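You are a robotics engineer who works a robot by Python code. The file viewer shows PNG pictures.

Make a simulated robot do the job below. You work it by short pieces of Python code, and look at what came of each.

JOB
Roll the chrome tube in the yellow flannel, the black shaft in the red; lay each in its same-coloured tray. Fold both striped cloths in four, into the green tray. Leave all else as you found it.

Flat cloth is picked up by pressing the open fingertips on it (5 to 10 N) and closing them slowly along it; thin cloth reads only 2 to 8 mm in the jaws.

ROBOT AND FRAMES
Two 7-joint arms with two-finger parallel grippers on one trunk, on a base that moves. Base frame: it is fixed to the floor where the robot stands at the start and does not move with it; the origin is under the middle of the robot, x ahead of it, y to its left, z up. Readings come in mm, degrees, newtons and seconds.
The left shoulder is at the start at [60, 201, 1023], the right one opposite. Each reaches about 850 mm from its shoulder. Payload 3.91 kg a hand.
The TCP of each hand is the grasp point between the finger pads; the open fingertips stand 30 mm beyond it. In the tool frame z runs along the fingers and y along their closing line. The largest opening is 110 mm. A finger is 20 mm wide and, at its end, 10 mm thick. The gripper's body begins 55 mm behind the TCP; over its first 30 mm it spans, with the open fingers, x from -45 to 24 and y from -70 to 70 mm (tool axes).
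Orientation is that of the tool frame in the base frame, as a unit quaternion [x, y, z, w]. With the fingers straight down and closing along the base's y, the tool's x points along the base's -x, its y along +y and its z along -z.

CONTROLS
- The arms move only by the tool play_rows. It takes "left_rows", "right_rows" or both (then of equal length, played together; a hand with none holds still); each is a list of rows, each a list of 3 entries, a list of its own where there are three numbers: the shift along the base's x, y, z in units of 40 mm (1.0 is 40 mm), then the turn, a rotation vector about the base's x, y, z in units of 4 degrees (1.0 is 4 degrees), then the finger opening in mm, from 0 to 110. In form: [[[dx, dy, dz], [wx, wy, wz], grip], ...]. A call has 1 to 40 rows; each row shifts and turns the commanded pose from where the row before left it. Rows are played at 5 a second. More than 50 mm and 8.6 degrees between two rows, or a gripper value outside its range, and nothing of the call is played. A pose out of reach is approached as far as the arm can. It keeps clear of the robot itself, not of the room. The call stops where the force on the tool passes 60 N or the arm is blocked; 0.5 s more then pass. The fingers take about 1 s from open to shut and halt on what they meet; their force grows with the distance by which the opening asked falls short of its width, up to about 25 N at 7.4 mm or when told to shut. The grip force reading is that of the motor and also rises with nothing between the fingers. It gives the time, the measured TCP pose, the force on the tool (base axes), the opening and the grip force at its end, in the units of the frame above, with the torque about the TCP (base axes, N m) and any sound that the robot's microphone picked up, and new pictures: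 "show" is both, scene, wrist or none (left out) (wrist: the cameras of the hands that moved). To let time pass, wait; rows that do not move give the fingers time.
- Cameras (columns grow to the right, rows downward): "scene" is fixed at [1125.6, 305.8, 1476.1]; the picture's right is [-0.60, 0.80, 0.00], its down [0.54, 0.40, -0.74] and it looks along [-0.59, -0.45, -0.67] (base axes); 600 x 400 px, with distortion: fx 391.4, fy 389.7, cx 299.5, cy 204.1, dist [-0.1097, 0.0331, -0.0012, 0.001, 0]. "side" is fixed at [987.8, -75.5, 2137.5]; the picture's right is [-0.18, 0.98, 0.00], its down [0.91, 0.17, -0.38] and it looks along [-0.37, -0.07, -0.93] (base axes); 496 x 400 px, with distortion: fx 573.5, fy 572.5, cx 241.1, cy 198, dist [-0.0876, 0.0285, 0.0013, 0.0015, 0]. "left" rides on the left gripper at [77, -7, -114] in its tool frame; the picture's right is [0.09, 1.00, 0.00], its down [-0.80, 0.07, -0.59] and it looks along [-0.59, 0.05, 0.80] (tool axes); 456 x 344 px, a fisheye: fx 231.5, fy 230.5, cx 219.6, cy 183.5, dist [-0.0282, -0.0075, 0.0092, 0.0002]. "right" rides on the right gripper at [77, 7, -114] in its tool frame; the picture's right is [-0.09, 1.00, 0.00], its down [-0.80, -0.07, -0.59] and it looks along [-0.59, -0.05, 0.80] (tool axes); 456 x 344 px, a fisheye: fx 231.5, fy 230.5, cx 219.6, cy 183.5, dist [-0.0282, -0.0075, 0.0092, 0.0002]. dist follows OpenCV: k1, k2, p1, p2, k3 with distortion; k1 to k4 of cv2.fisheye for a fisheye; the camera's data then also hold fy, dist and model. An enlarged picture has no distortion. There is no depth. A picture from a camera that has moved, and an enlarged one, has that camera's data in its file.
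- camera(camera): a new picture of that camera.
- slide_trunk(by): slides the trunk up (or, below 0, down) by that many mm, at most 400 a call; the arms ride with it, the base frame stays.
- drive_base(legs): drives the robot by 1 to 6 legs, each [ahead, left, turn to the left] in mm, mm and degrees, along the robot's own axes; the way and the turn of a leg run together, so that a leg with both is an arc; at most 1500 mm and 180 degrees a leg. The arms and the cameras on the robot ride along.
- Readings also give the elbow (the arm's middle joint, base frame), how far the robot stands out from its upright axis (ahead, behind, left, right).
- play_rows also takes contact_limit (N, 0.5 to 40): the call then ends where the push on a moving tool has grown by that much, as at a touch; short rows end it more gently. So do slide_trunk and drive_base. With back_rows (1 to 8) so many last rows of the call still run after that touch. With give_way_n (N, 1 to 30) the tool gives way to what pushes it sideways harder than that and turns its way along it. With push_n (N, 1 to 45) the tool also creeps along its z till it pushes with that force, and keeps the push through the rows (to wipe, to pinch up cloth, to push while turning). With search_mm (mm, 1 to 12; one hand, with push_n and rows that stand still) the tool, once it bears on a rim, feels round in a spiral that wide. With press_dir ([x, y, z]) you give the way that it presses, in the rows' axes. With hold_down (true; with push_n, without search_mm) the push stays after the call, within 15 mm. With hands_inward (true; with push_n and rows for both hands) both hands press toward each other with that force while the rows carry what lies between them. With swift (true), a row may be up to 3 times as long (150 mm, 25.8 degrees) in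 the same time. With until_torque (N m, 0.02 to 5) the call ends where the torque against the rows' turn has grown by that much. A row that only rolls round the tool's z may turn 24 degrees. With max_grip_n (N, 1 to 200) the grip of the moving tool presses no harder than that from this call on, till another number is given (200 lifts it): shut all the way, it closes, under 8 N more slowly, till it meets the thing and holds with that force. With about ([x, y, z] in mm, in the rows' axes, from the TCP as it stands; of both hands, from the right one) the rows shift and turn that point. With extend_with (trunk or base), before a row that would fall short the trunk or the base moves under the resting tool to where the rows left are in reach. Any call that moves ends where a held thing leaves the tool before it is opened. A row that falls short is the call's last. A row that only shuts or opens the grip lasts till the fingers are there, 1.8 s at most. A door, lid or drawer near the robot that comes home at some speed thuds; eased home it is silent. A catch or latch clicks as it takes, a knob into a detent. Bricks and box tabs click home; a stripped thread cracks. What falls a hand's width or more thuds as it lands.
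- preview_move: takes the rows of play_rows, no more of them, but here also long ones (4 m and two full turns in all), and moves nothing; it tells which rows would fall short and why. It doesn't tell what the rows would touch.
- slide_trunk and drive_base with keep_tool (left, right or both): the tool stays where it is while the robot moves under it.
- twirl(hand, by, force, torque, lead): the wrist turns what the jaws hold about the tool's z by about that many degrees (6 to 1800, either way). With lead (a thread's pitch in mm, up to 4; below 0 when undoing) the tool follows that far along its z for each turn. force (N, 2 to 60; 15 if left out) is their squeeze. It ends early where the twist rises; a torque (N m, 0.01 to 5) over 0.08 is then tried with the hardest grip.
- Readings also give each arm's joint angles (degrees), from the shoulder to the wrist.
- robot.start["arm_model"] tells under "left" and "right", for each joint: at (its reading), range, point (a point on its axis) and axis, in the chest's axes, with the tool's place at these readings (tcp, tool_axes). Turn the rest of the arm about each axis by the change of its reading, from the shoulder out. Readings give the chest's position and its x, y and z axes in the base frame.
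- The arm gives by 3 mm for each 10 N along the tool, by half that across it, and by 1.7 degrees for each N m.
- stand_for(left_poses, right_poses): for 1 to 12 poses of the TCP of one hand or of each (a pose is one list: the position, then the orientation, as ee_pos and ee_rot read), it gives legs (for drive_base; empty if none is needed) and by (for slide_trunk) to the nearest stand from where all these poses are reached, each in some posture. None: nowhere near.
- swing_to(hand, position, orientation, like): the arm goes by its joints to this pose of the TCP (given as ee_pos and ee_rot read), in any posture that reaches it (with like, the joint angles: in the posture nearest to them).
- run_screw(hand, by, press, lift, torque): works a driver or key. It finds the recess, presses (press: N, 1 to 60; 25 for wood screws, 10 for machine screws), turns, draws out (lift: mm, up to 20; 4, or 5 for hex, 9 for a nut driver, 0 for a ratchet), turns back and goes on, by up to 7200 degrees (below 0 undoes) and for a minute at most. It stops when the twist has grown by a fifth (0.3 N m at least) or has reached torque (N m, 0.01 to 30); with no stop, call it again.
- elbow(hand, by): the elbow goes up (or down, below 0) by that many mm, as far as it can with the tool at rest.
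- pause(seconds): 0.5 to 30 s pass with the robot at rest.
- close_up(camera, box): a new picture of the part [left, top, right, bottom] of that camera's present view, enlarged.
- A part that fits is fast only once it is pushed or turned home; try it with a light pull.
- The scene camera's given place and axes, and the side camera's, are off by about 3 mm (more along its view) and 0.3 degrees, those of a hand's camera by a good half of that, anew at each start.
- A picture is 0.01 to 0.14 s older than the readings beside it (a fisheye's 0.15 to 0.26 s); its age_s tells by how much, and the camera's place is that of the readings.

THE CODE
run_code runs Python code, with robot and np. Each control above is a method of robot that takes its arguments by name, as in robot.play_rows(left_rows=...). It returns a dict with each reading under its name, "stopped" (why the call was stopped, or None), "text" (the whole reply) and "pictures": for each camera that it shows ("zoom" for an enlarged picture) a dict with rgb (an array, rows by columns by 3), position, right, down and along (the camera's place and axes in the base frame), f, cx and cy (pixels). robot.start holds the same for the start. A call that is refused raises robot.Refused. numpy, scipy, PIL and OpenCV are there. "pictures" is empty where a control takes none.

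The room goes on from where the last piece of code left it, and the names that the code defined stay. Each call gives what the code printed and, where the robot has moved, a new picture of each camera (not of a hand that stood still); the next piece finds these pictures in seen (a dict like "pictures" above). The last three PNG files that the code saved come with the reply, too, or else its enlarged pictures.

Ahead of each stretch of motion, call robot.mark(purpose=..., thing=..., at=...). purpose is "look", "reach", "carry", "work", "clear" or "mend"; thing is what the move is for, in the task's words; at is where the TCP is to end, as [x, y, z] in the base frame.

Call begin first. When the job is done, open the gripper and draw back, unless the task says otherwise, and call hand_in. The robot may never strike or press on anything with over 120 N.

Request:
begin()

```text
The code runs in /workdir/runs/start0.
clock: 0.0
left_ee_pos: [445.1, 24.5, 1075.5]
left_ee_rot: [-0.002, 1.0, 0.001, -0.001]
left_contact_force: [0.0, 0.0, 0.0]
left_wrist_torque: [0.0, 0.0, 0.0]
left_gripper_width: 110.2
left_gripper_force: 0.1
left_joint angles: [-37.1, 30.0, -5.4, 80.9, -14.4, 80.5, 36.2]
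left_elbow: [195.0, 206.0, 1333.0]
right_ee_pos: [270.4, -524.9, 981.6]
right_ee_rot: [0.0, 1.0, 0.001, -0.001]
right_contact_force: [0.0, 0.0, 0.0]
right_wrist_torque: [0.0, 0.0, 0.0]
right_gripper_width: 110.2
right_gripper_force: 0.2
right_joint angles: [45.6, 3.4, -4.3, 100.0, -14.3, 61.8, -44.7]
right_elbow: [74.0, -330.0, 1335.0]
trunk travel left (down, up): [-467.0, 123.0]
robot x, y, heading: [-2.6, 1.6, -0.1]
stands out: [500.0, 290.0, 300.0, 600.0]
chest position: [1.4, -1.1, 1022.8]
chest axes: [[1.0, 0.0, -0.0013], [0.0, 1.0, 0.001], [0.0013, -0.001, 1.0]]
at 0 s; pictures: scene, right, left, side
```

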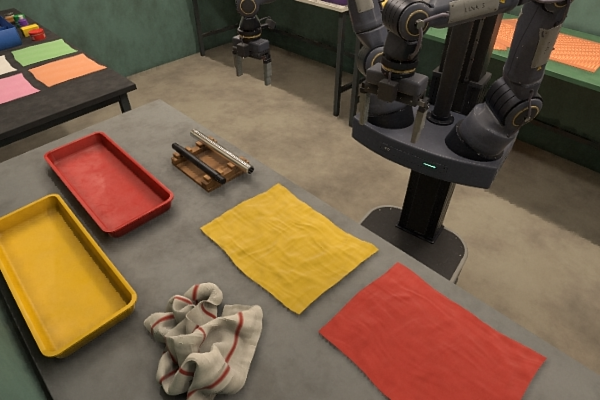

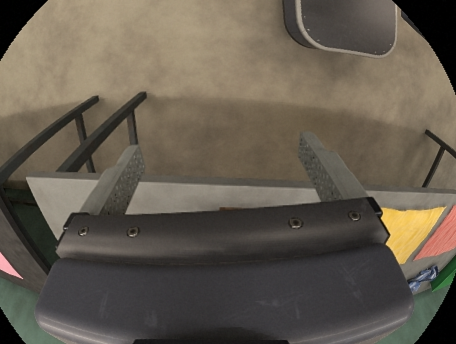

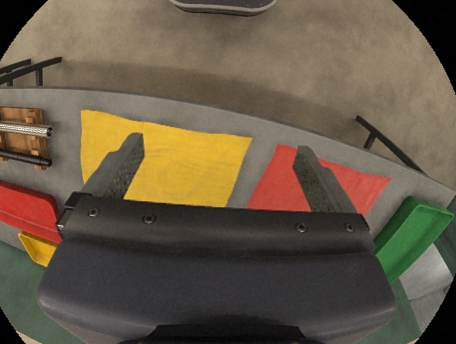

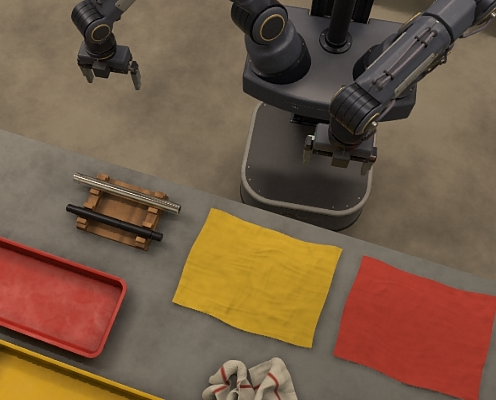

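```python
import numpy as np, cv2, json
from PIL import Image
s=robot.start
print(s.keys())
for k,v in s['pictures'].items():
    print(k,{a:(b if a!='rgb' else b.shape) for a,b in v.items()})
print(s['arm_model'])
print(s['text'])
for k in ['scene','side','left']:
    im=Image.fromarray(s['pictures'][k]['rgb']); im=im.resize((im.width*2,im.height*2),Image.LANCZOS); im.save(k+'_0.png')
```

```text
dict_keys(['stopped', 'text', 'clock', 'left_ee_pos', 'left_ee_rot', 'left_contact_force', 'left_wrist_torque', 'left_gripper_width', 'left_gripper_force', 'left_joint angles', 'left_elbow', 'right_ee_pos', 'right_ee_rot', 'right_contact_force', 'right_wrist_torque', 'right_gripper_width', 'right_gripper_force', 'right_joint angles', 'right_elbow', 'trunk travel left (down, up)', 'robot x, y, heading', 'stands out', 'chest position', 'chest axes', 'pictures', 'arm_model'])
scene {'position': array([1125.6,  305.8, 1476.1]), 'right': array([-0.6001,  0.7999,  0.    ]), 'down': array([ 0.5362,  0.4023, -0.7421]), 'along': array([-0.5936, -0.4454, -0.6703]), 'f': 391.4, 'cx': 299.5, 'cy': 204.1, 'fy': 389.7, 'dist': array([-0.1097,  0.0331, -0.0012,  0.001 ,  0.    ]), 'model': 'radial', 'age_s': 0.094, 'rgb': (400, 600, 3)}
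right {'position': array([ 194.2, -518.1, 1094.8]), 'right': array([ 8.780e-02,  9.961e-01, -1.000e-04]), 'down': array([ 0.8021, -0.0707,  0.593 ]), 'along': array([ 0.5907, -0.0522, -0.8052]), 'f': 231.5, 'cx': 219.6, 'cy': 183.5, 'fy': 230.5, 'dist': array([-0.0282, -0.0075,  0.0092,  0.0002]), 'model': 'fisheye', 'age_s': 0.224, 'rgb': (344, 456, 3)}
left {'position': array([ 369.1,   16.5, 1189.4]), 'right': array([-0.0923,  0.9957,  0.0012]), 'down': array([0.8015, 0.0736, 0.5936]), 'along': array([ 0.5909,  0.0558, -0.8048]), 'f': 231.5, 'cx': 219.6, 'cy': 183.5, 'fy': 230.5, 'dist': array([-0.0282, -0.0075,  0.0092,  0.0002]), 'model': 'fisheye', 'age_s': 0.223, 'rgb': (344, 456, 3)}
side {'position': array([ 987.8,  -75.5, 2137.5]), 'right': array([-0.1829,  0.9831,  0.    ]), 'down': array([ 0.9111,  0.1695, -0.3757]), 'along': array([-0.3694, -0.0687, -0.9267]), 'f': 573.5, 'cx': 241.1, 'cy': 198.0, 'fy': 572.5, 'dist': array([-0.0876,  0.0285,  0.0013,  0.0015,  0.    ]), 'model': 'radial', 'age_s': 0.083, 'rgb': (400, 496, 3)}
{'left': {'at': [-37.14, 29.97, -5.44, 80.93, -14.42, 80.48, 36.21], 'range': [[-129.0, 129.0], [-84.0, 118.0], [-147.0, 147.0], [2.0, 152.0], [-164.0, 164.0], [-115.0, 115.0], [-172.0, 172.0]], 'point': [[58.8, 147.1, -151.0], [58.6, 202.5, 0.1], [98.9, 203.9, 93.2], [192.8, 207.4, 310.3], [272.5, 149.6, 293.9], [441.9, 26.7, 259.0], [442.0, 26.7, 189.0]], 'axis': [[-0.0013, 0.3439, 0.939], [0.6042, 0.7485, -0.2733], [-0.397, -0.0146, -0.9177], [0.5359, 0.808, -0.2447], [-0.7984, 0.5793, 0.1644], [0.5874, 0.8093, 0.001], [-0.0014, -0.0002, 1.0]], 'slides': [False, False, False, False, False, False, False], 'tcp': [442.2, 26.7, 54.0], 'tool_axes': [[-1.0, -0.0042, -0.0014], [-0.0042, 1.0, 0.0002], [0.0014, 0.0002, -1.0]]}, 'right': {'at':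 [45.61, 3.36, -4.28, 100.02, -14.25, 61.81, -44.73], 'range': [[-129.0, 129.0], [-84.0, 118.0], [-147.0, 147.0], [2.0, 152.0], [-164.0, 164.0], [-115.0, 115.0], [-172.0, 172.0]], 'point': [[58.8, -145.3, -150.7], [58.6, -200.4, 0.5], [62.7, -239.0, 94.2], [72.1, -329.0, 312.8], [134.6, -391.0, 265.7], [267.6, -522.7, 165.8], [267.7, -522.8, 95.8]], 'axis': [[0.0013, 0.3419, -0.9397], [0.7143, 0.6573, 0.2401], [0.0398, -0.3807, 0.9239], [0.7645, 0.6069, 0.2172], [0.6267, -0.6208, -0.4711], [0.7038, 0.7104, 0.0001], [0.0011, -0.001, -1.0]], 'slides': [False, False, False, False, False, False, False], 'tcp': [267.8, -522.9, -39.2], 'tool_axes': [[-1.0, -0.0001, -0.0011], [-0.0001, 1.0, -0.001], [0.0011, -0.001, -1.0]]}}
clock: 0.0
left_ee_pos: [445.1, 24.5, 1075.5]
left_ee_rot: [-0.002, 1.0, 0.001, -0.001]
left_contact_force: [0.0, 0.0, 0.0]
left_wrist_torque: [0.0, 0.0, 0.0]
left_gripper_width: 110.2
left_gripper_force: 0.1
left_joint angles: [-37.1, 30.0, -5.4, 80.9, -14.4, 80.5, 36.2]
left_elbow: [195.0, 206.0, 1333.0]
right_ee_pos: [270.4, -524.9, 981.6]
right_ee_rot: [0.0, 1.0, 0.001, -0.001]
right_contact_force: [0.0, 0.0, 0.0]
right_wrist_torque: [0.0, 0.0, 0.0]
right_gripper_width: 110.2
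right_gripper_force: 0.2
right_joint angles: [45.6, 3.4, -4.3, 100.0, -14.3, 61.8, -44.7]
right_elbow: [74.0, -330.0, 1335.0]
trunk travel left (down, up): [-467.0, 123.0]
robot x, y, heading: [-2.6, 1.6, -0.1]
stands out: [500.0, 290.0, 300.0, 600.0]
chest position: [1.4, -1.1, 1022.8]
chest axes: [[1.0, 0.0, -0.0013], [0.0, 1.0, 0.001], [0.0013, -0.001, 1.0]]
at 0 s; pictures: scene_0.png, side_0.png, left_0.png
```

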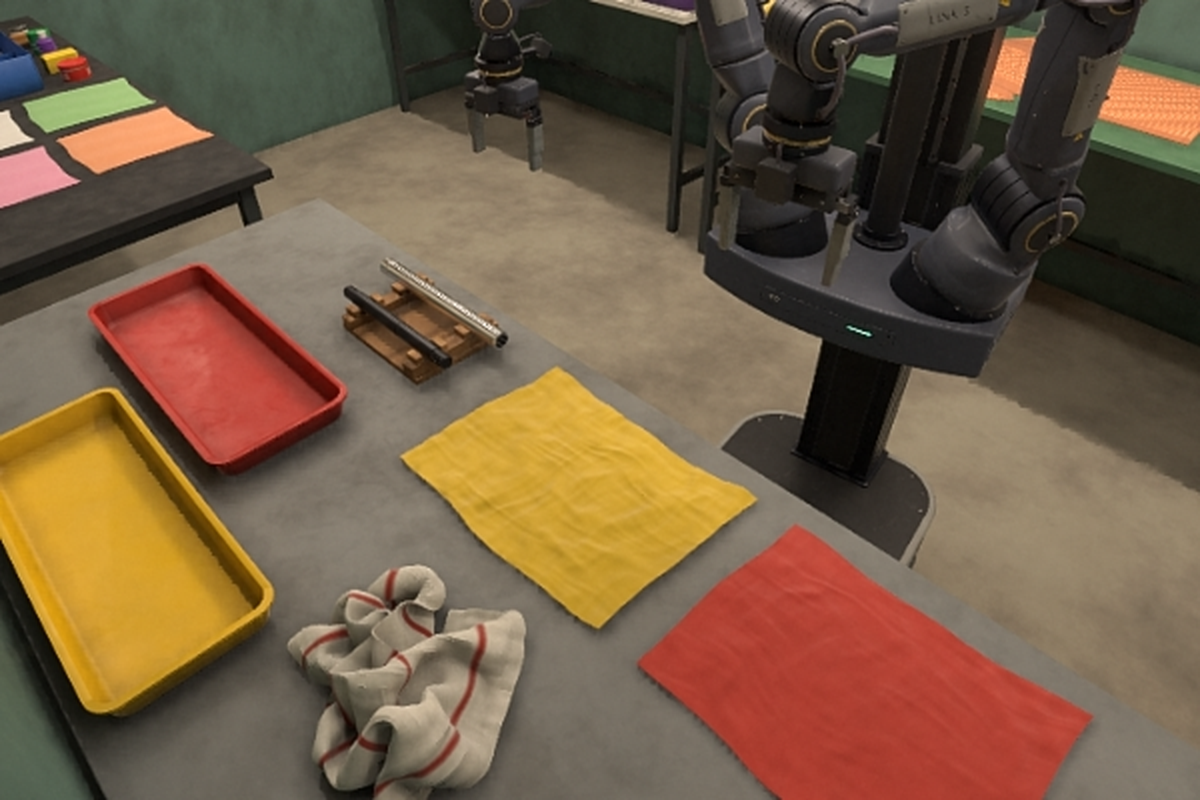

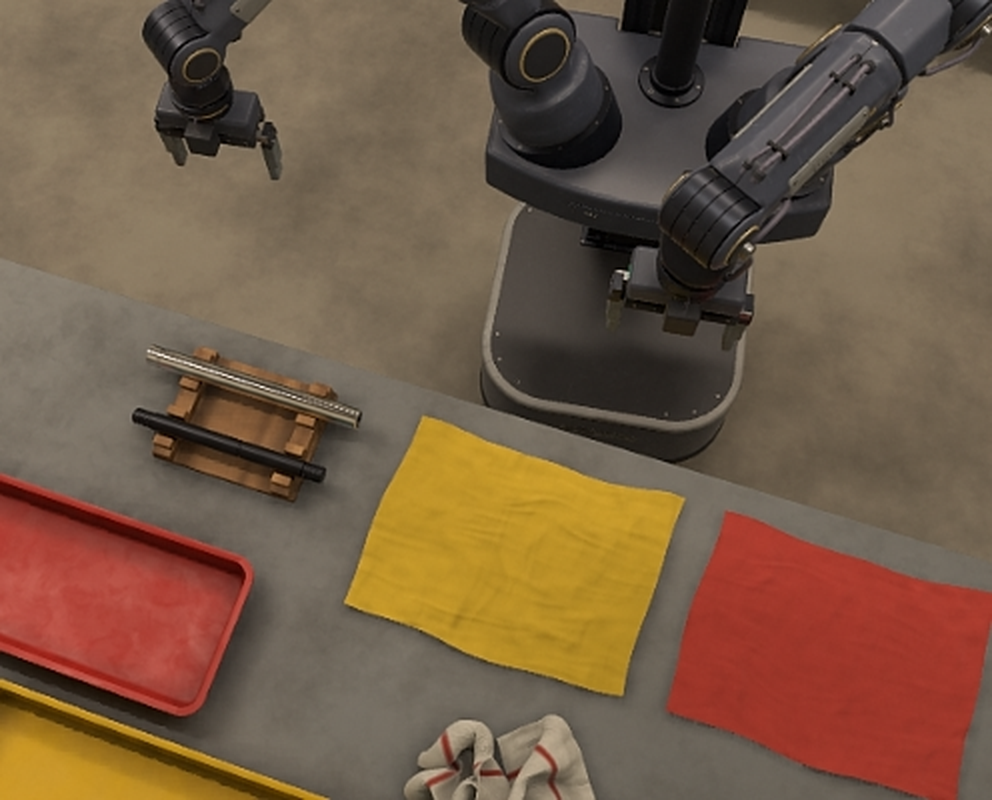

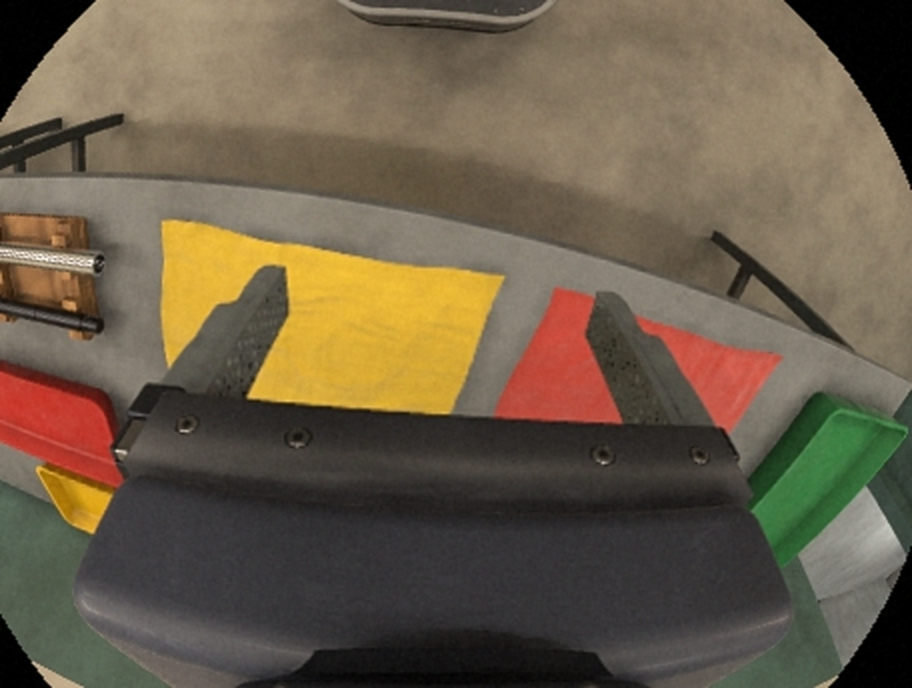

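```python
from scipy.spatial.transform import Rotation as Rot
def Kof(c): return np.array([[c['f'],0,c['cx']],[0,c.get('fy',c['f']),c['cy']],[0,0,1.]])
def Rof(c): return np.array([c['right'],c['down'],c['along']],float)
def ray(c,uv):
    p=np.array(uv,float).reshape(-1,1,2)
    d=c.get('dist',None)
    if d is None or c.get('model') is None:
        n=(p-[c['cx'],c['cy']])/[c['f'],c.get('fy',c['f'])]
    elif c['model']=='fisheye':
        n=cv2.fisheye.undistortPoints(p,Kof(c),np.array(d,float))
    else:
        n=cv2.undistortPointsIter(p,Kof(c),np.array(d,float),None,None,(3,50,1e-9))
    n=n.reshape(-1,2); v=np.c_[n,np.ones(len(n))]@Rof(c)
    v/=np.linalg.norm(v,axis=1)[:,None]
    return v if np.ndim(uv)>1 else v[0]
def proj(c,P):
    P0=np.array(P,float); Q=(P0.reshape(-1,3)-c['position'])@Rof(c).T
    d=c.get('dist',None); fx=c['f']; fy=c.get('fy',fx)
    if d is not None and c.get('model')=='fisheye':
        r=np.hypot(Q[:,0],Q[:,1])+1e-9; th=np.arctan2(r,Q[:,2])
        td=th*(1+d[0]*th**2+d[1]*th**4+d[2]*th**6+d[3]*th**8)
        x=Q[:,0]/r*td;y=Q[:,1]/r*td
    else:
        x=Q[:,0]/Q[:,2];y=Q[:,1]/Q[:,2]
        if d is not None and c.get('model') is not None:
            r2=x*x+y*y; k=1+d[0]*r2+d[1]*r2**2+d[4]*r2**3
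            bad=(r2>1.6)|(Q[:,2]<=0)
            x,y=x*k+2*d[2]*x*y+d[3]*(r2+2*x*x), y*k+d[2]*(r2+2*y*y)+2*d[3]*x*y
            x[bad]=-99
    uv=np.c_[x*fx+c['cx'],y*fy+c['cy']]
    return uv if P0.ndim>1 else uv[0]
def onz(c,uv,z):
    v=ray(c,uv); p=np.array(c['position'],float)
    if v.ndim==1: return p+v*(z-p[2])/v[2]
    return p+v*((z-p[2])/v[:,2])[:,None]
def tri(obs):
    A=np.zeros((3,3));b=np.zeros(3)
    for c,uv in obs:
        v=ray(c,uv);M=np.eye(3)-np.outer(v,v);A+=M;b+=M@c['position']
    X=np.linalg.solve(A,b)
    res=[np.linalg.norm(np.cross(X-c['position'],ray(c,uv))) for c,uv in obs]
    return X.round(1),np.round(res,1)
def ortho(c,z,xr=(300,1200),yr=(-800,1100),s=0.6,grid=100,name=None):
    # picture: up = +x, left = +y
    xs=np.arange(xr[1],xr[0],-1/s); ys=np.arange(yr[1],yr[0],-1/s)
    X,Y=np.meshgrid(xs,ys,indexing='ij')
    uv=proj(c,np.c_[X.ravel(),Y.ravel(),np.full(X.size,z)]).astype(np.float32)
    im=cv2.remap(np.ascontiguousarray(c['rgb']),uv[:,0].reshape(X.shape),uv[:,1].reshape(X.shape),cv2.INTER_CUBIC)
    if grid:
        ov=im.copy()
        for x in range(int(np.ceil(xr[0]/grid)*grid),int(xr[1])+1,grid):
            r=int(round((xr[1]-x)*s)); cv2.line(ov,(0,r),(im.shape[1],r),(0,255,255),1)
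        for y in range(int(np.ceil(yr[0]/grid)*grid),int(yr[1])+1,grid):
            q=int(round((yr[1]-y)*s)); cv2.line(ov,(q,0),(q,im.shape[0]),(0,255,255),1)
        im=cv2.addWeighted(im,.75,ov,.25,0)
        for x in range(int(np.ceil(xr[0]/grid)*grid),int(xr[1])+1,grid):
            r=int(round((xr[1]-x)*s)); cv2.putText(im,str(x),(2,r-2),0,.4,(255,255,255),1)
        for y in range(int(np.ceil(yr[0]/grid)*grid),int(yr[1])+1,grid):
            q=int(round((yr[1]-y)*s)); cv2.putText(im,str(y),(q+2,12),0,.4,(255,255,255),1)
    if name: Image.fromarray(im).save(name)
    return im
P0=robot.start['pictures']
sc,sd,lf,rt=P0['scene'],P0['side'],P0['left'],P0['right']
h=lambda u,v:((u+.5)/2-.5,(v+.5)/2-.5)
for nm,a,b,l in [('Y near R',(557,366),(424,416),(163,221)),('Y near L',(757,499),(685,497),(504,276)),('Y far L',(598,629),(623,695),None),('Y far R',(401,457),(345,602),None),('R near R',(796,525),(728,512),(555,288)),('R far R',(639,663),(668,709),None),('R near L',(1092,716),None,(782,355))]:
    o=[(sc,h(*a))]+([(sd,h(*b))] if b else [])+([(lf,h(*l))] if l else [])
    print(nm,tri(o), tri(o[:2]))
```

```text
Y near R (array([ 497.2, -239.7,  806.5]), array([1.7, 1.6, 1.2])) (array([ 494.3, -241.3,  802.2]), array([0.6, 0.6]))
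Y near L (array([542. ,  92.9, 800.9]), array([1.9, 2.4, 1.4])) (array([537.6,  92.5, 794. ]), array([0., 0.]))
Y far L (array([788. ,  50.6, 798.4]), array([0.1, 0.1])) (array([788. ,  50.6, 798.4]), array([0.1, 0.1]))
Y far R (array([ 740.4, -286.7,  796.6]), array([0.3, 0.3])) (array([ 740.4, -286.7,  796.6]), array([0.3, 0.3]))
R near R (array([549.8, 146.2, 798.9]), array([1.8, 1.2, 1.8])) (array([547.1, 146.8, 795. ]), array([0.5, 0.5]))
R far R (array([793.9, 104. , 796.3]), array([0.2, 0.2])) (array([793.9, 104. , 796.3]), array([0.2, 0.2]))
R near L (array([594.9, 481.8, 799.5]), array([0.4, 0.4])) (array([594.9, 481.8, 799.5]), array([0.4, 0.4]))
at 0 s; pictures: none, as the robot has not moved
```

```python
a=ortho(sc,797,name='o_scene.png',xr=(300,1300),yr=(-900,1100))
b=ortho(rt,797,name='o_right.png',xr=(300,1300),yr=(-900,1100))
c=ortho(lf,797,name='o_left.png',xr=(300,1300),yr=(-900,1100))
```

```text
at 0 s; pictures: o_scene.png, o_right.png, o_left.png
```

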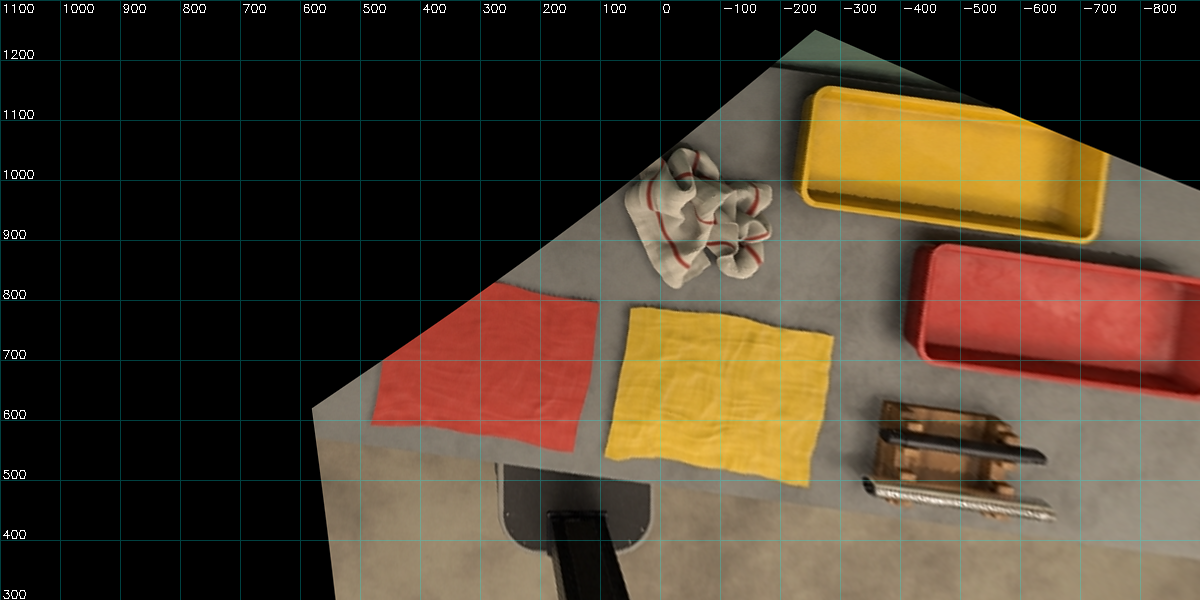

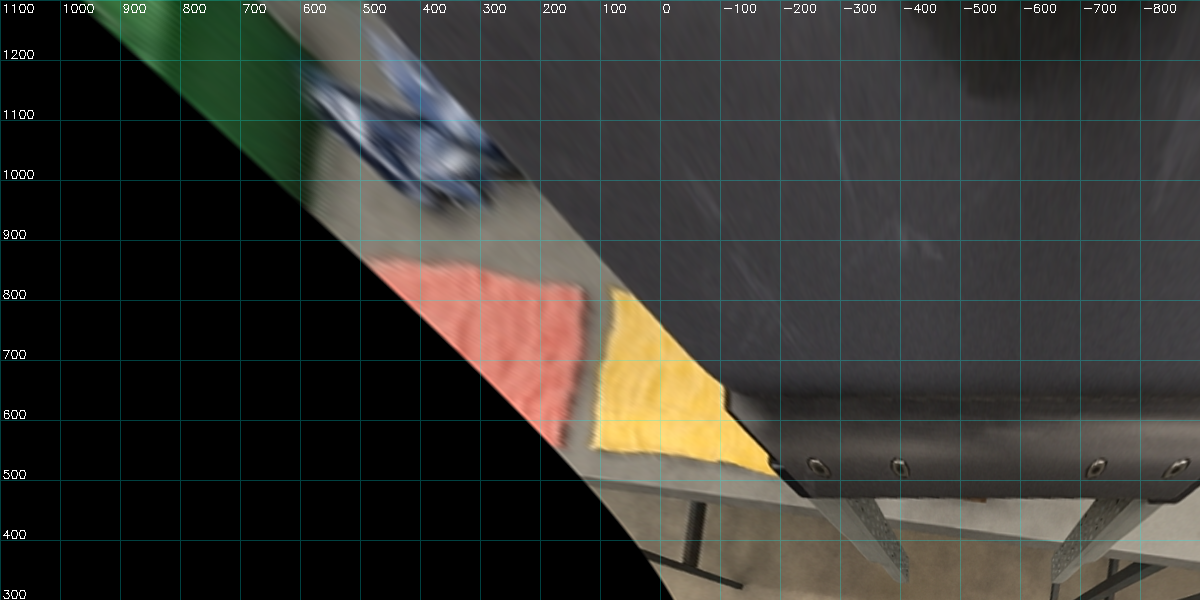

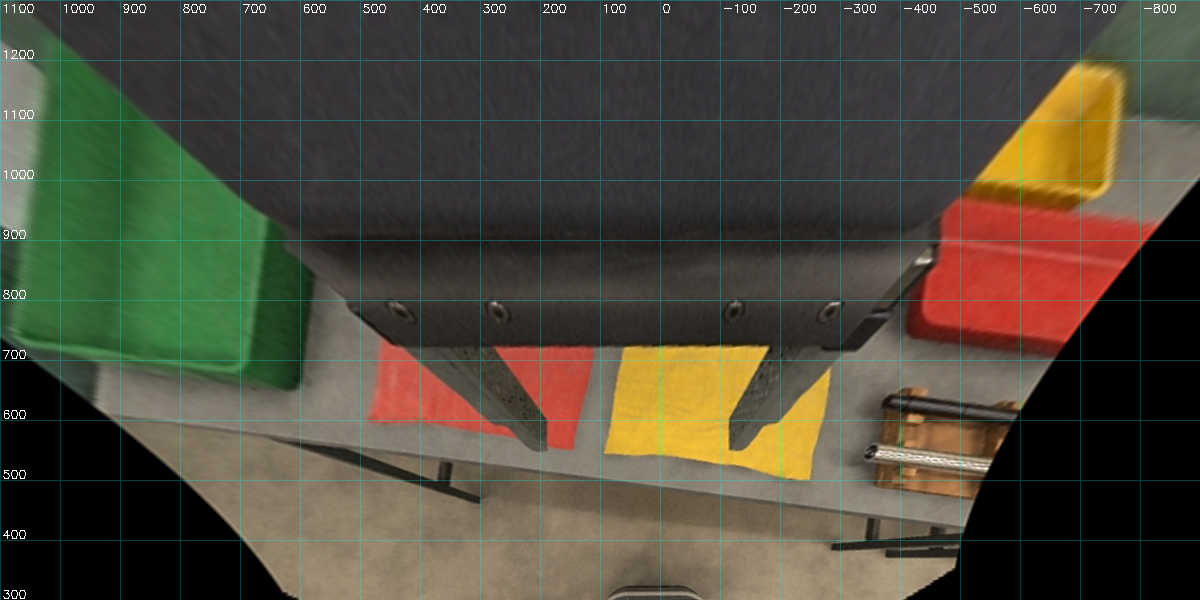

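```python
def zoom(cam,box,name):
    r=robot.close_up(camera=cam,box=list(box)); c=r['pictures']['zoom']
    Image.fromarray(c['rgb']).save(name); return c
z1=zoom('side',(55,155,195,265),'z1.png')
z2=zoom('scene',(160,115,270,200),'z2.png')
z3=zoom('scene',(125,270,295,400),'z3.png')
print({a:(b if a!='rgb' else b.shape) for a,b in z1.items()})
```

```text
{'position': array([ 987.8,  -75.5, 2137.5]), 'right': array([-0.1829,  0.9831,  0.    ]), 'down': array([ 0.9111,  0.1695, -0.3757]), 'along': array([-0.3694, -0.0687, -0.9267]), 'f': 2001.0, 'cx': 656.9, 'cy': 154.8, 'age_s': 0.083, 'rgb': (394, 496, 3)}
at 0 s; pictures: z1.png, z2.png, z3.png
```

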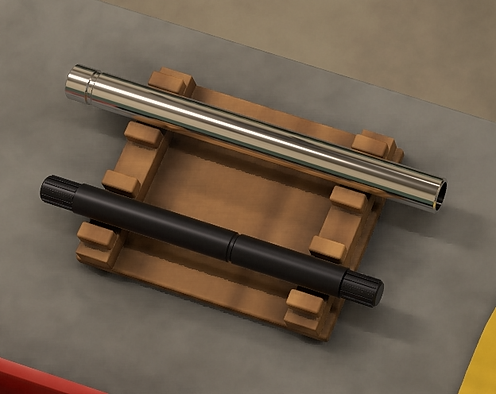

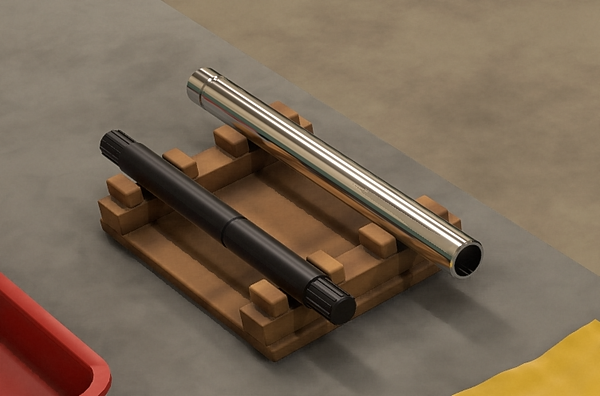

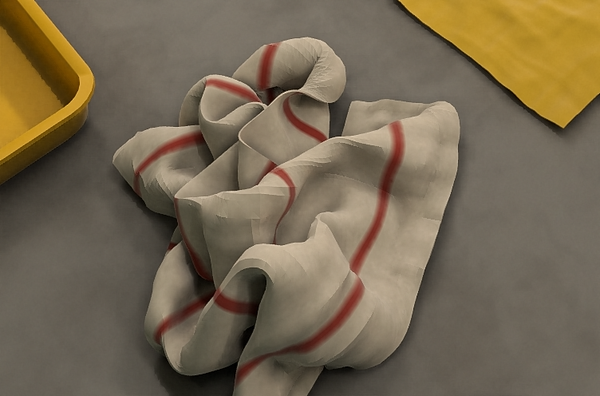

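```python
print('tube+',tri([(z1,(441,194)),(z2,(467,259))]))
print('tube-',tri([(z1,(72,82)),(z2,(201,83))]))
print('shaft+',tri([(z1,(378,294)),(z2,(343,310))]))
print('shaft-',tri([(z1,(46,189)),(z2,(111,142))]))
print('shaft mid',tri([(z1,(231,247)),(z2,(231,230))]))
print('rack corner',tri([(z1,(326,341)),(z2,(274,361))]))
print('block',tri([(z1,(305,300)),(z2,(266,291))]))
print('block',tri([(z1,(348,198)),(z2,(377,233))]))
print(z2['f'])
z4=zoom('scene',(30,120,190,250),'z4.png')
z5=zoom('side',(0,230,160,400),'z5.png')
z6=zoom('scene',(0,180,160,370),'z6.png')
```

```text
tube+ (array([ 522.5, -315.3,  829.3]), array([0.7, 0.7]))
tube- (array([ 486.5, -593. ,  830.8]), array([1.9, 1.9]))
shaft+ (array([ 601.2, -341.5,  827.8]), array([1.1, 1.1]))
shaft- (array([ 568.2, -588.2,  828.2]), array([1.7, 1.7]))
shaft mid (array([ 588. , -449.4,  830.3]), array([0.3, 0.3]))
rack corner (array([ 630.5, -376.7,  790.7]), array([1.2, 1.2]))
block (array([ 615.3, -390. ,  828. ]), array([0.4, 0.4]))
block (array([ 536.2, -378.2,  828.5]), array([1.6, 1.6]))
1778.9
at 0 s; pictures: z4.png, z5.png, z6.png
```

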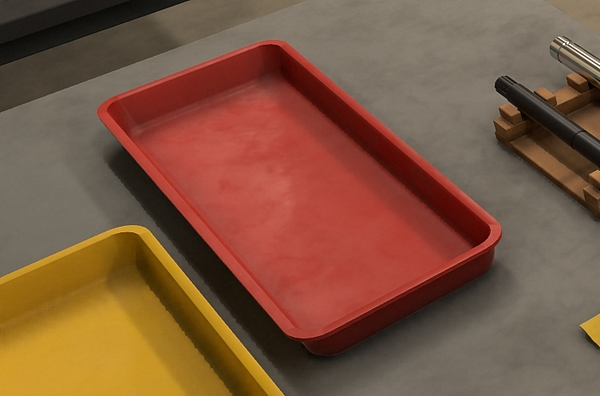

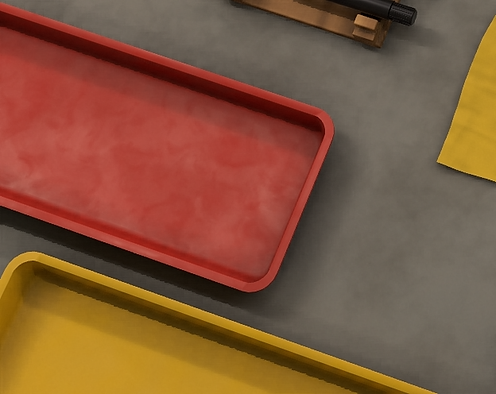

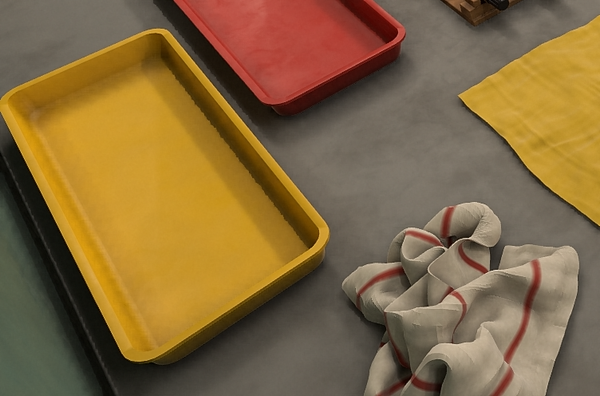

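```python
ZT=794
e=[onz(sd,h(*p),ZT) for p in [(0,260),(330,352),(560,420),(992,565)]]
print(np.round(e))
e2=[onz(sc,h(*p),ZT) for p in [(322,200),(580,365),(915,570),(1200,768)]]
print(np.round(e2))
print('red rim',tri([(z4,(498,229)),(z5,(331,117))]),tri([(z4,(300,338)),(z5,(262,288))]))
print('yellow rim',tri([(z6,(163,31)),(z5,(20,255))]))
# robot chest corners
print('chest L corner',tri([(sc,h(985,338)),(sd,h(830,205))]))
print('chest R corner',tri([(sc,h(706,232)),(sd,h(487,150))]))
zz=zoom('side',(220,0,440,240),'z7.png')
a=ortho(rt,0,name='o_right.png',xr=(-200,1400),yr=(-1500,1100),s=0.4,grid=200)
a=ortho(sd,ZT,name='o_side.png',xr=(0,1100),yr=(-800,600),s=0.8,grid=100)
```

```text
[[ 375. -855.  794.]
 [ 427. -380.  794.]
 [ 466.  -74.  794.]
 [ 556.  472.  794.]]
[[ 363. -928.  794.]
 [ 465. -224.  794.]
 [ 526.  280.  794.]
 [ 586.  579.  794.]]
red rim (array([ 724.7, -398.3,  835.8]), array([0.1, 0.1])) (array([ 902.4, -421.7,  832.8]), array([0.5, 0.5]))
yellow rim (array([ 911.4, -669.3,  822.9]), array([3.3, 3.3]))
chest L corner (array([119.2, 225.8, 839.3]), array([4.3, 4.3]))
chest R corner (array([ 122.3, -231.2,  846.7]), array([0.6, 0.6]))
at 0 s; pictures: z7.png, o_right.png, o_side.png
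```

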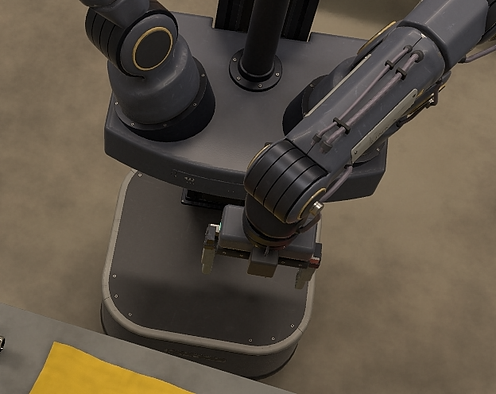

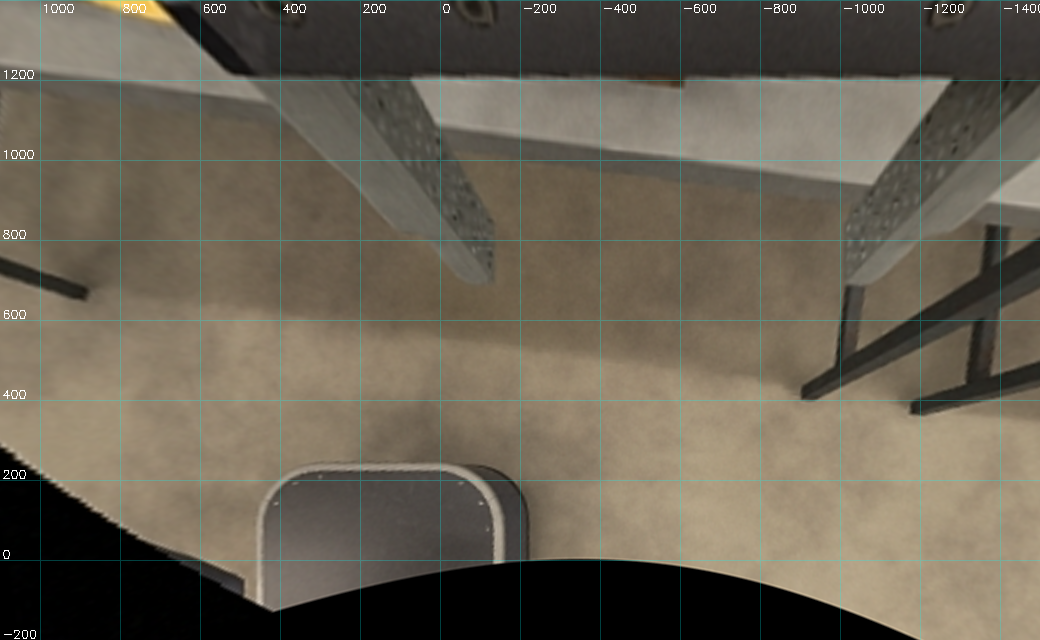

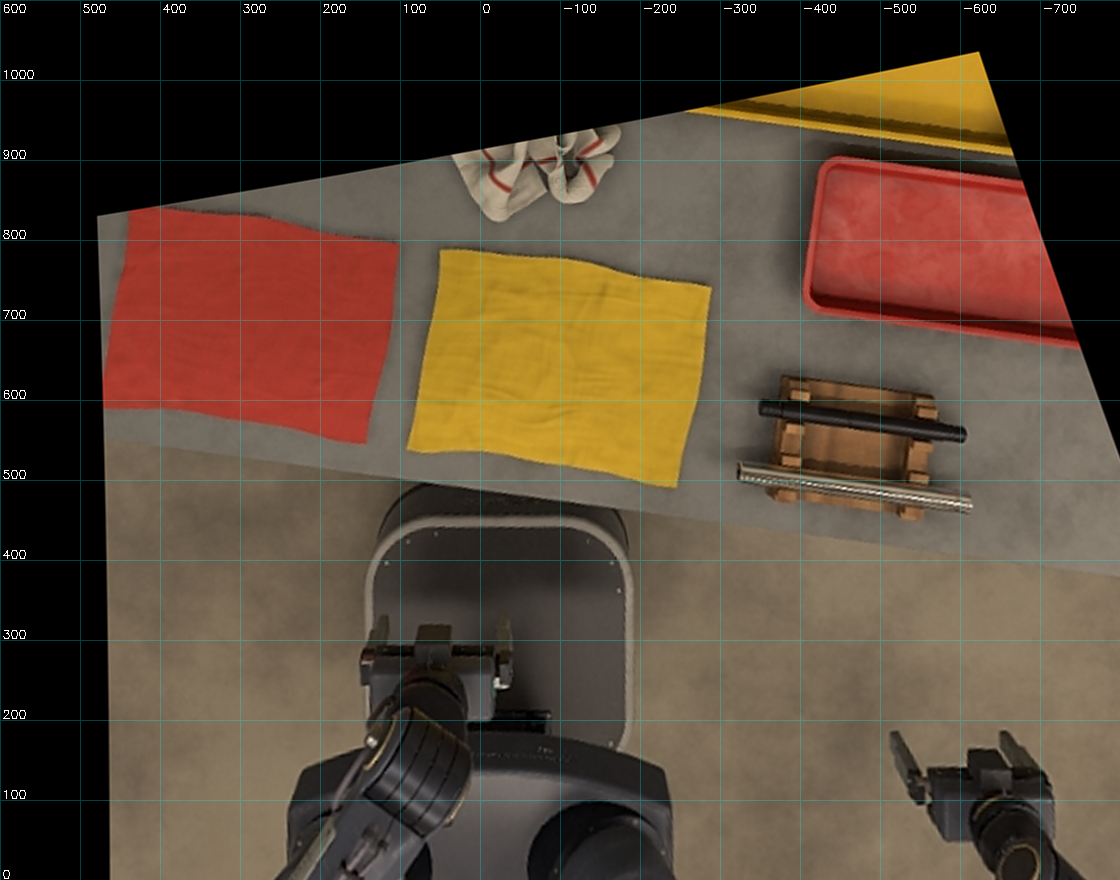

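```python
TA=np.radians(-7.7); O=np.array([481.,0,0]); RT=Rot.from_euler('z',TA)
def B(u,v,z): return O+RT.apply([u,v,z])
def T(p): return RT.inv().apply(np.array(p,float)-O)
R0=Rot.from_quat([0,1,0,0])
def ori(yaw=0,lean=0,side=0):
    return RT*Rot.from_euler('y',lean,degrees=True)*Rot.from_euler('x',side,degrees=True)*Rot.from_euler('z',yaw,degrees=True)*R0
last=dict(robot.start)
def upd(r,show=True):
    for k,v in r.items():
        if k not in('pictures',): last[k]=v
    if show: st(r)
    return r
def st(r=None):
    r=r or last
    print('t',r.get('clock'),'stopped',r.get('stopped'))
    for hd in('left','right'):
        if hd+'_ee_pos' in r:
            Rm=(RT.inv()*Rot.from_quat(r[hd+'_ee_rot'])).as_matrix()
            print(' ',hd,'T',T(r[hd+'_ee_pos']).round(1),'z',Rm[:,2].round(2),'y',Rm[:,1].round(2),'F',np.round(RT.inv().apply(r[hd+'_contact_force']),1),'w',r[hd+'_gripper_width'],'gf',r[hd+'_gripper_force'],'q',np.round(r[hd+'_joint angles']).astype(int).tolist())
def pose(hd): return np.array(last[hd+'_ee_pos'],float),Rot.from_quat(last[hd+'_ee_rot'])
GR={'left':110.,'right':110.}
AM=robot.start['arm_model']
def fk(hd,q):
    m=AM[hd]; M=np.eye(4); pts=[]
    for i in range(7):
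        a=np.array(m['axis'][i]);a=a/np.linalg.norm(a);p=np.array(m['point'][i])
        pts.append(M[:3,:3]@p+M[:3,3])
        Rr=Rot.from_rotvec(a*np.radians(q[i]-m['at'][i])).as_matrix()
        E=np.eye(4);E[:3,:3]=Rr;E[:3,3]=p-Rr@p; M=M@E
    return M[:3,:3]@m['tcp']+M[:3,3], Rot.from_matrix(M[:3,:3]@np.array(m['tool_axes']).T),np.array(pts)
from scipy.optimize import least_squares
def ik(hd,pT,R,stand,q0=None,cz=1023):
    # stand=(u,v) robot aligned with table
    pc=np.array(pT,float)-[stand[0],stand[1],cz]; Rc=RT.inv()*R
    rg=np.array(AM[hd]['range']); q0=np.array(q0 if q0 is not None else last[hd+'_joint angles'],float)
    q0=np.clip(q0,rg[:,0]+4,rg[:,1]-4)
    def f(q):
        p,r,_=fk(hd,q); return np.r_[p-pc,200*(r*Rc.inv()).as_rotvec(),0.01*(q-q0)]
    s=least_squares(f,q0,bounds=(rg[:,0]+3,rg[:,1]-3))
    return s.x.round(0),round(float(np.linalg.norm(s.fun[:6])),1)
def orthoT(c,z,ur=(-50,750),vr=(-900,1000),s=0.6,grid=50,name=None,lab=100):
    us=np.arange(ur[1],ur[0],-1/s); vs=np.arange(vr[1],vr[0],-1/s)
    U,V=np.meshgrid(us,vs,indexing='ij')
    Pw=O+RT.apply(np.c_[U.ravel(),V.ravel(),np.full(U.size,float(z))])
    uv=proj(c,Pw).astype(np.float32)
    im=cv2.remap(np.ascontiguousarray(c['rgb']),uv[:,0].reshape(U.shape),uv[:,1].reshape(U.shape),cv2.INTER_CUBIC)
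    if grid:
        ov=im.copy()
        gu=range(int(np.ceil(ur[0]/grid)*grid),int(ur[1])+1,grid); gv=range(int(np.ceil(vr[0]/grid)*grid),int(vr[1])+1,grid)
        for x in gu:
            r=int(round((ur[1]-x)*s)); cv2.line(ov,(0,r),(im.shape[1],r),(0,255,255),1)
        for y in gv:
            q=int(round((vr[1]-y)*s)); cv2.line(ov,(q,0),(q,im.shape[0]),(0,255,255),1)
        im=cv2.addWeighted(im,.8,ov,.2,0)
        for x in gu:
            if x%lab==0: r=int(round((ur[1]-x)*s)); cv2.putText(im,str(x),(2,r-2),0,.4,(255,255,255),1)
        for y in gv:
            if y%lab==0: q=int(round((vr[1]-y)*s)); cv2.putText(im,str(y),(q+2,12),0,.4,(255,255,255),1)
    if name: Image.fromarray(im).save(name)
    return im
from scipy.spatial.transform import Slerp
from scipy.ndimage import gaussian_filter1d
def mkrows(paths,step=45,rstep=8,smooth=0,ease=True):
    # paths: {hand:[(posT,Rot or None,grip or None),...]} equal lengths; positions in table frame
    hs=list(paths); n=len(paths[hs[0]]); W={}
    for hd in hs:
        p,r=pose(hd); g=GR[hd]; w=[(p,r,g)]
        for wp in paths[hd]:
            wp=tuple(wp)+(None,)*(3-len(wp))
            p=B(*wp[0]) if wp[0] is not None else p; r=wp[1] if wp[1] is not None else r; g=wp[2] if wp[2] is not None else g
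            w.append((p,r,g))
        W[hd]=w
    steps=np.broadcast_to(step,(n,))
    d=[max(max(np.linalg.norm(W[hd][i+1][0]-W[hd][i][0])/steps[i],np.degrees((W[hd][i+1][1]*W[hd][i][1].inv()).magnitude())/rstep,1e-3) for hd in hs) for i in range(n)]
    tk=np.r_[0,np.cumsum(d)]; Tt=tk[-1]
    if ease and Tt>2.5:
        N=int(np.ceil(Tt+1)); wts=np.ones(N); wts[0]=wts[-1]=.5
    else:
        N=max(1,int(np.ceil(Tt-1e-6))); wts=np.ones(N)
    ts=np.r_[0,np.cumsum(wts)]/wts.sum()*Tt; ts[-1]=Tt; ts=np.clip(ts,0,Tt)
    out={}
    for hd in hs:
        Pp=np.array([w[0] for w in W[hd]]); G=np.array([w[2] for w in W[hd]],float)
        ps=np.c_[[np.interp(ts,tk,Pp[:,k]) for k in range(3)]].T
        for _ in range(smooth): ps[1:-1]=.25*ps[:-2]+.5*ps[1:-1]+.25*ps[2:]
        rs=Slerp(tk,Rot.concatenate([w[1] for w in W[hd]]))(ts); gs=np.interp(ts,tk,G)
        out[hd]=[[((ps[i+1]-ps[i])/40).tolist(),(np.degrees((rs[i+1]*rs[i].inv()).as_rotvec())/4).tolist(),float(gs[i+1])] for i in range(N)]
    return out
def play(rows,quiet=False,**kw):
    N=len(next(iter(rows.values()))); r=None
    for i in range(0,N,40):
        r=robot.play_rows(**{hd+'_rows':v[i:i+40] for hd,v in rows.items()},**kw)
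        for hd,v in rows.items(): GR[hd]=v[i:i+40][-1][2]
        upd(r,not quiet or r['stopped'])
        if r['stopped']: break
    return r
def go(L=None,R=None,step=45,rstep=8,smooth=0,ease=True,pv=False,quiet=False,**kw):
    paths={}
    if L is not None: paths['left']=L
    if R is not None: paths['right']=R
    rows=mkrows(paths,step,rstep,smooth,ease)
    if pv:
        r=robot.preview_move(**{hd+'_rows':v[:40] for hd,v in rows.items()}); print(len(next(iter(rows.values()))),'rows:',r['text']); return r
    return play(rows,quiet,**kw)
def grip(L=None,R=None,n=1,**kw):
    rows={}
    for hd,g in(('left',L),('right',R)):
        if g is not None: rows[hd]=[[[0,0,0],[0,0,0],float(GR[hd]+(g-GR[hd])*(i+1)/n)] for i in range(n)]
    return play(rows,**kw)
def mark(p,thing,at): robot.mark(purpose=p,thing=thing,at=[float(x) for x in B(*at)])
def standT():
    x,y,hd=last['robot x, y, heading']; return T([x,y,0])[:2].round(1),hd
def drive(u,v,**kw):
    x,y,hd=last['robot x, y, heading']; d=Rot.from_euler('z',-hd,degrees=True).apply(B(u,v,0)-[x,y,0])
    r=robot.drive_base(legs=[[float(d[0]),float(d[1]),float(np.degrees(TA)-hd)]],**kw); upd(r); print(standT()); return r
print(fk('left',AM['left']['at'])[:1], standT())
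S=(-370,-80)
for hd,p,R_ in [('right',(84,-447,850),ori(90)),('right',(165,-447,850),ori(90)),('right',(130,-74,830),ori(90)),('right',(55,-200,825),ori(90)),('left',(55,50,825),ori(-90)),('right',(160,-160,840),ori(90,45)),('right',(130,-160,885),ori(90,-70)),('left',(130,10,885),ori(-90,-70)),('right',(380,-160,885),ori(90,-70)),('right',(300,-74,830),ori(90))]:
    print(hd,p,ik(hd,p,R_,S))
_=orthoT(sd,796,ur=(-50,450),vr=(-650,550),s=1.0,name='o_side.png')
```

```text
(array([442.2,  26.7,  54. ]),) (array([-479.5,  -63.2]), -0.1)
right (84, -447, 850) (array([ 30.,  33.,  13.,  97., -35.,  49., -86.]), 0.0)
right (165, -447, 850) (array([ 24.,  44.,  12.,  78., -33.,  58., -88.]), 0.0)
right (130, -74, 830) (array([-17.,  58.,  11.,  83., -35.,  54., -42.]), 0.0)
right (55, -200, 825) (array([ -3.,  42.,  11., 110., -43.,  42., -42.]), 0.0)
left (55, 50, 825) (array([ -3.,  42.,  10., 110., -42.,  41., -44.]), 0.0)
right (160, -160, 840) (array([-12.,  81.,  -9.,  33.,  -0., 112., -75.]), 5.5)
right (130, -160, 885) (array([-34.,  54., -15., 128.,  27., -66., -99.]), 0.0)
left (130, 10, 885) (array([ -19.,   52.,   -1.,  129., -155.,   71.,   70.]), 0.0)
right (380, -160, 885) (array([-32.,  74., -40.,  75.,  20., -24., -85.]), 0.0)
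right (300, -74, 830) (array([-18.,  89.,   0.,  14., -19.,  84., -69.]), 0.0)
at 0 s; pictures: o_side.png
```

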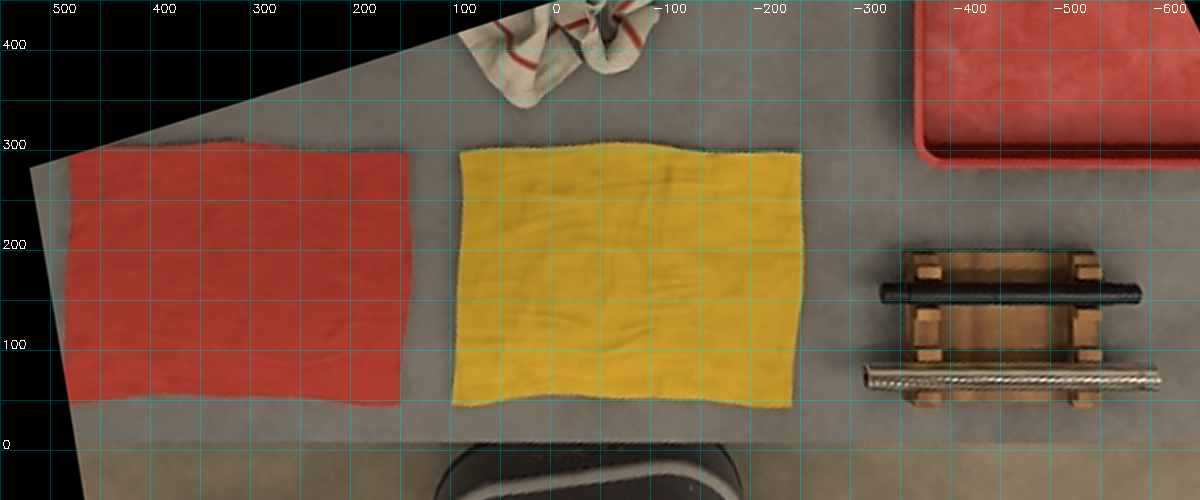

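```python
mark('reach','chrome tube',(84,-447,850))
r=drive(-340,-80)
r=go(R=[((84,-447,915),ori(90),56)])
```

```text
t 1.7 stopped None
  left T [ 106.9  -66.  1074.9] z [-0.  0. -1.] y [-0.  1.  0.] F [ 0.  -0.3  0.1] w 110.2 gf 0.1 q [-37, 30, -5, 81, -14, 81, 36]
  right T [ -67.2 -615.3  981.3] z [-0.  0. -1.] y [-0.  1.  0.] F [-0.   0.1  0.2] w 110.2 gf 0.1 q [46, 4, -4, 100, -14, 62, -45]
(array([-342.5,  -90.6]), -7.4)
t 5.7 stopped None
  left T [ 106.3  -65.4 1075.4] z [-0.  0. -1.] y [-0.  1.  0.] F [ 0.3 -0.4  0.6] w 110.2 gf 0.0 q [-37, 30, -5, 81, -14, 81, 36]
  right T [  82.7 -446.   916.5] z [-0.  0. -1.] y [-1.  0.  0.] F [-0.1  0.3  0.1] w 55.1 gf 0.1 q [28, 20, 14, 103, -30, 55, -89]
at 6 s; pictures: scene, right, left, side
```

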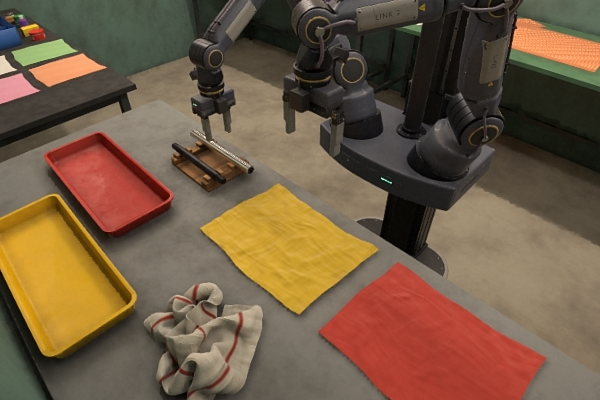

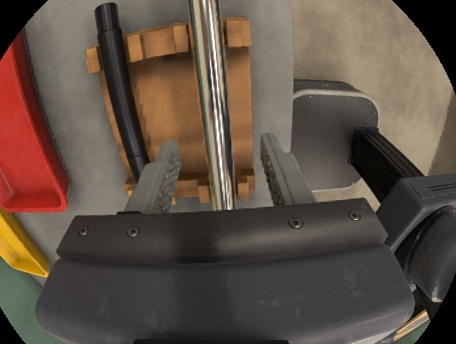

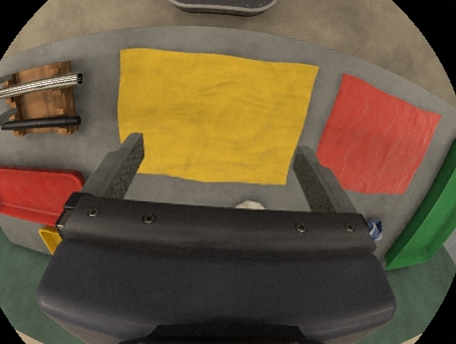

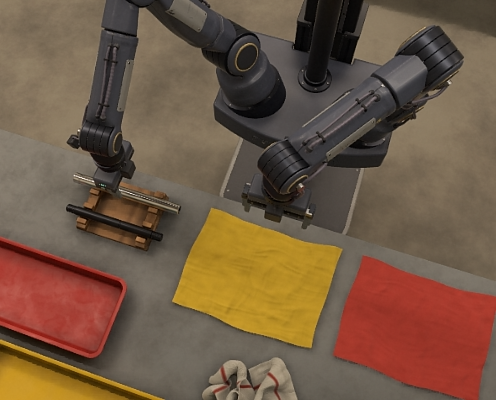

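```python
P1={k:dict(v) for k,v in seen.items()}
def big(c,name,k=3,box=None):
    im=Image.fromarray(c['rgb'])
    if box: im=im.crop(box)
    im.resize((im.width*k,im.height*k),Image.LANCZOS).save(name)
zr=zoom('right',(70,0,300,200),'z1.png')
zl=zoom('left',(0,30,130,150),'z2.png')
def ycorners(c,col='y'):
    hsv=cv2.cvtColor(c['rgb'],cv2.COLOR_RGB2HSV)
    return hsv
_=orthoT(P1['left'],796,ur=(-50,450),vr=(-650,550),s=1.0,name='o_left.png')
```

```text
at 6 s; pictures: z1.png, z2.png, o_left.png
```

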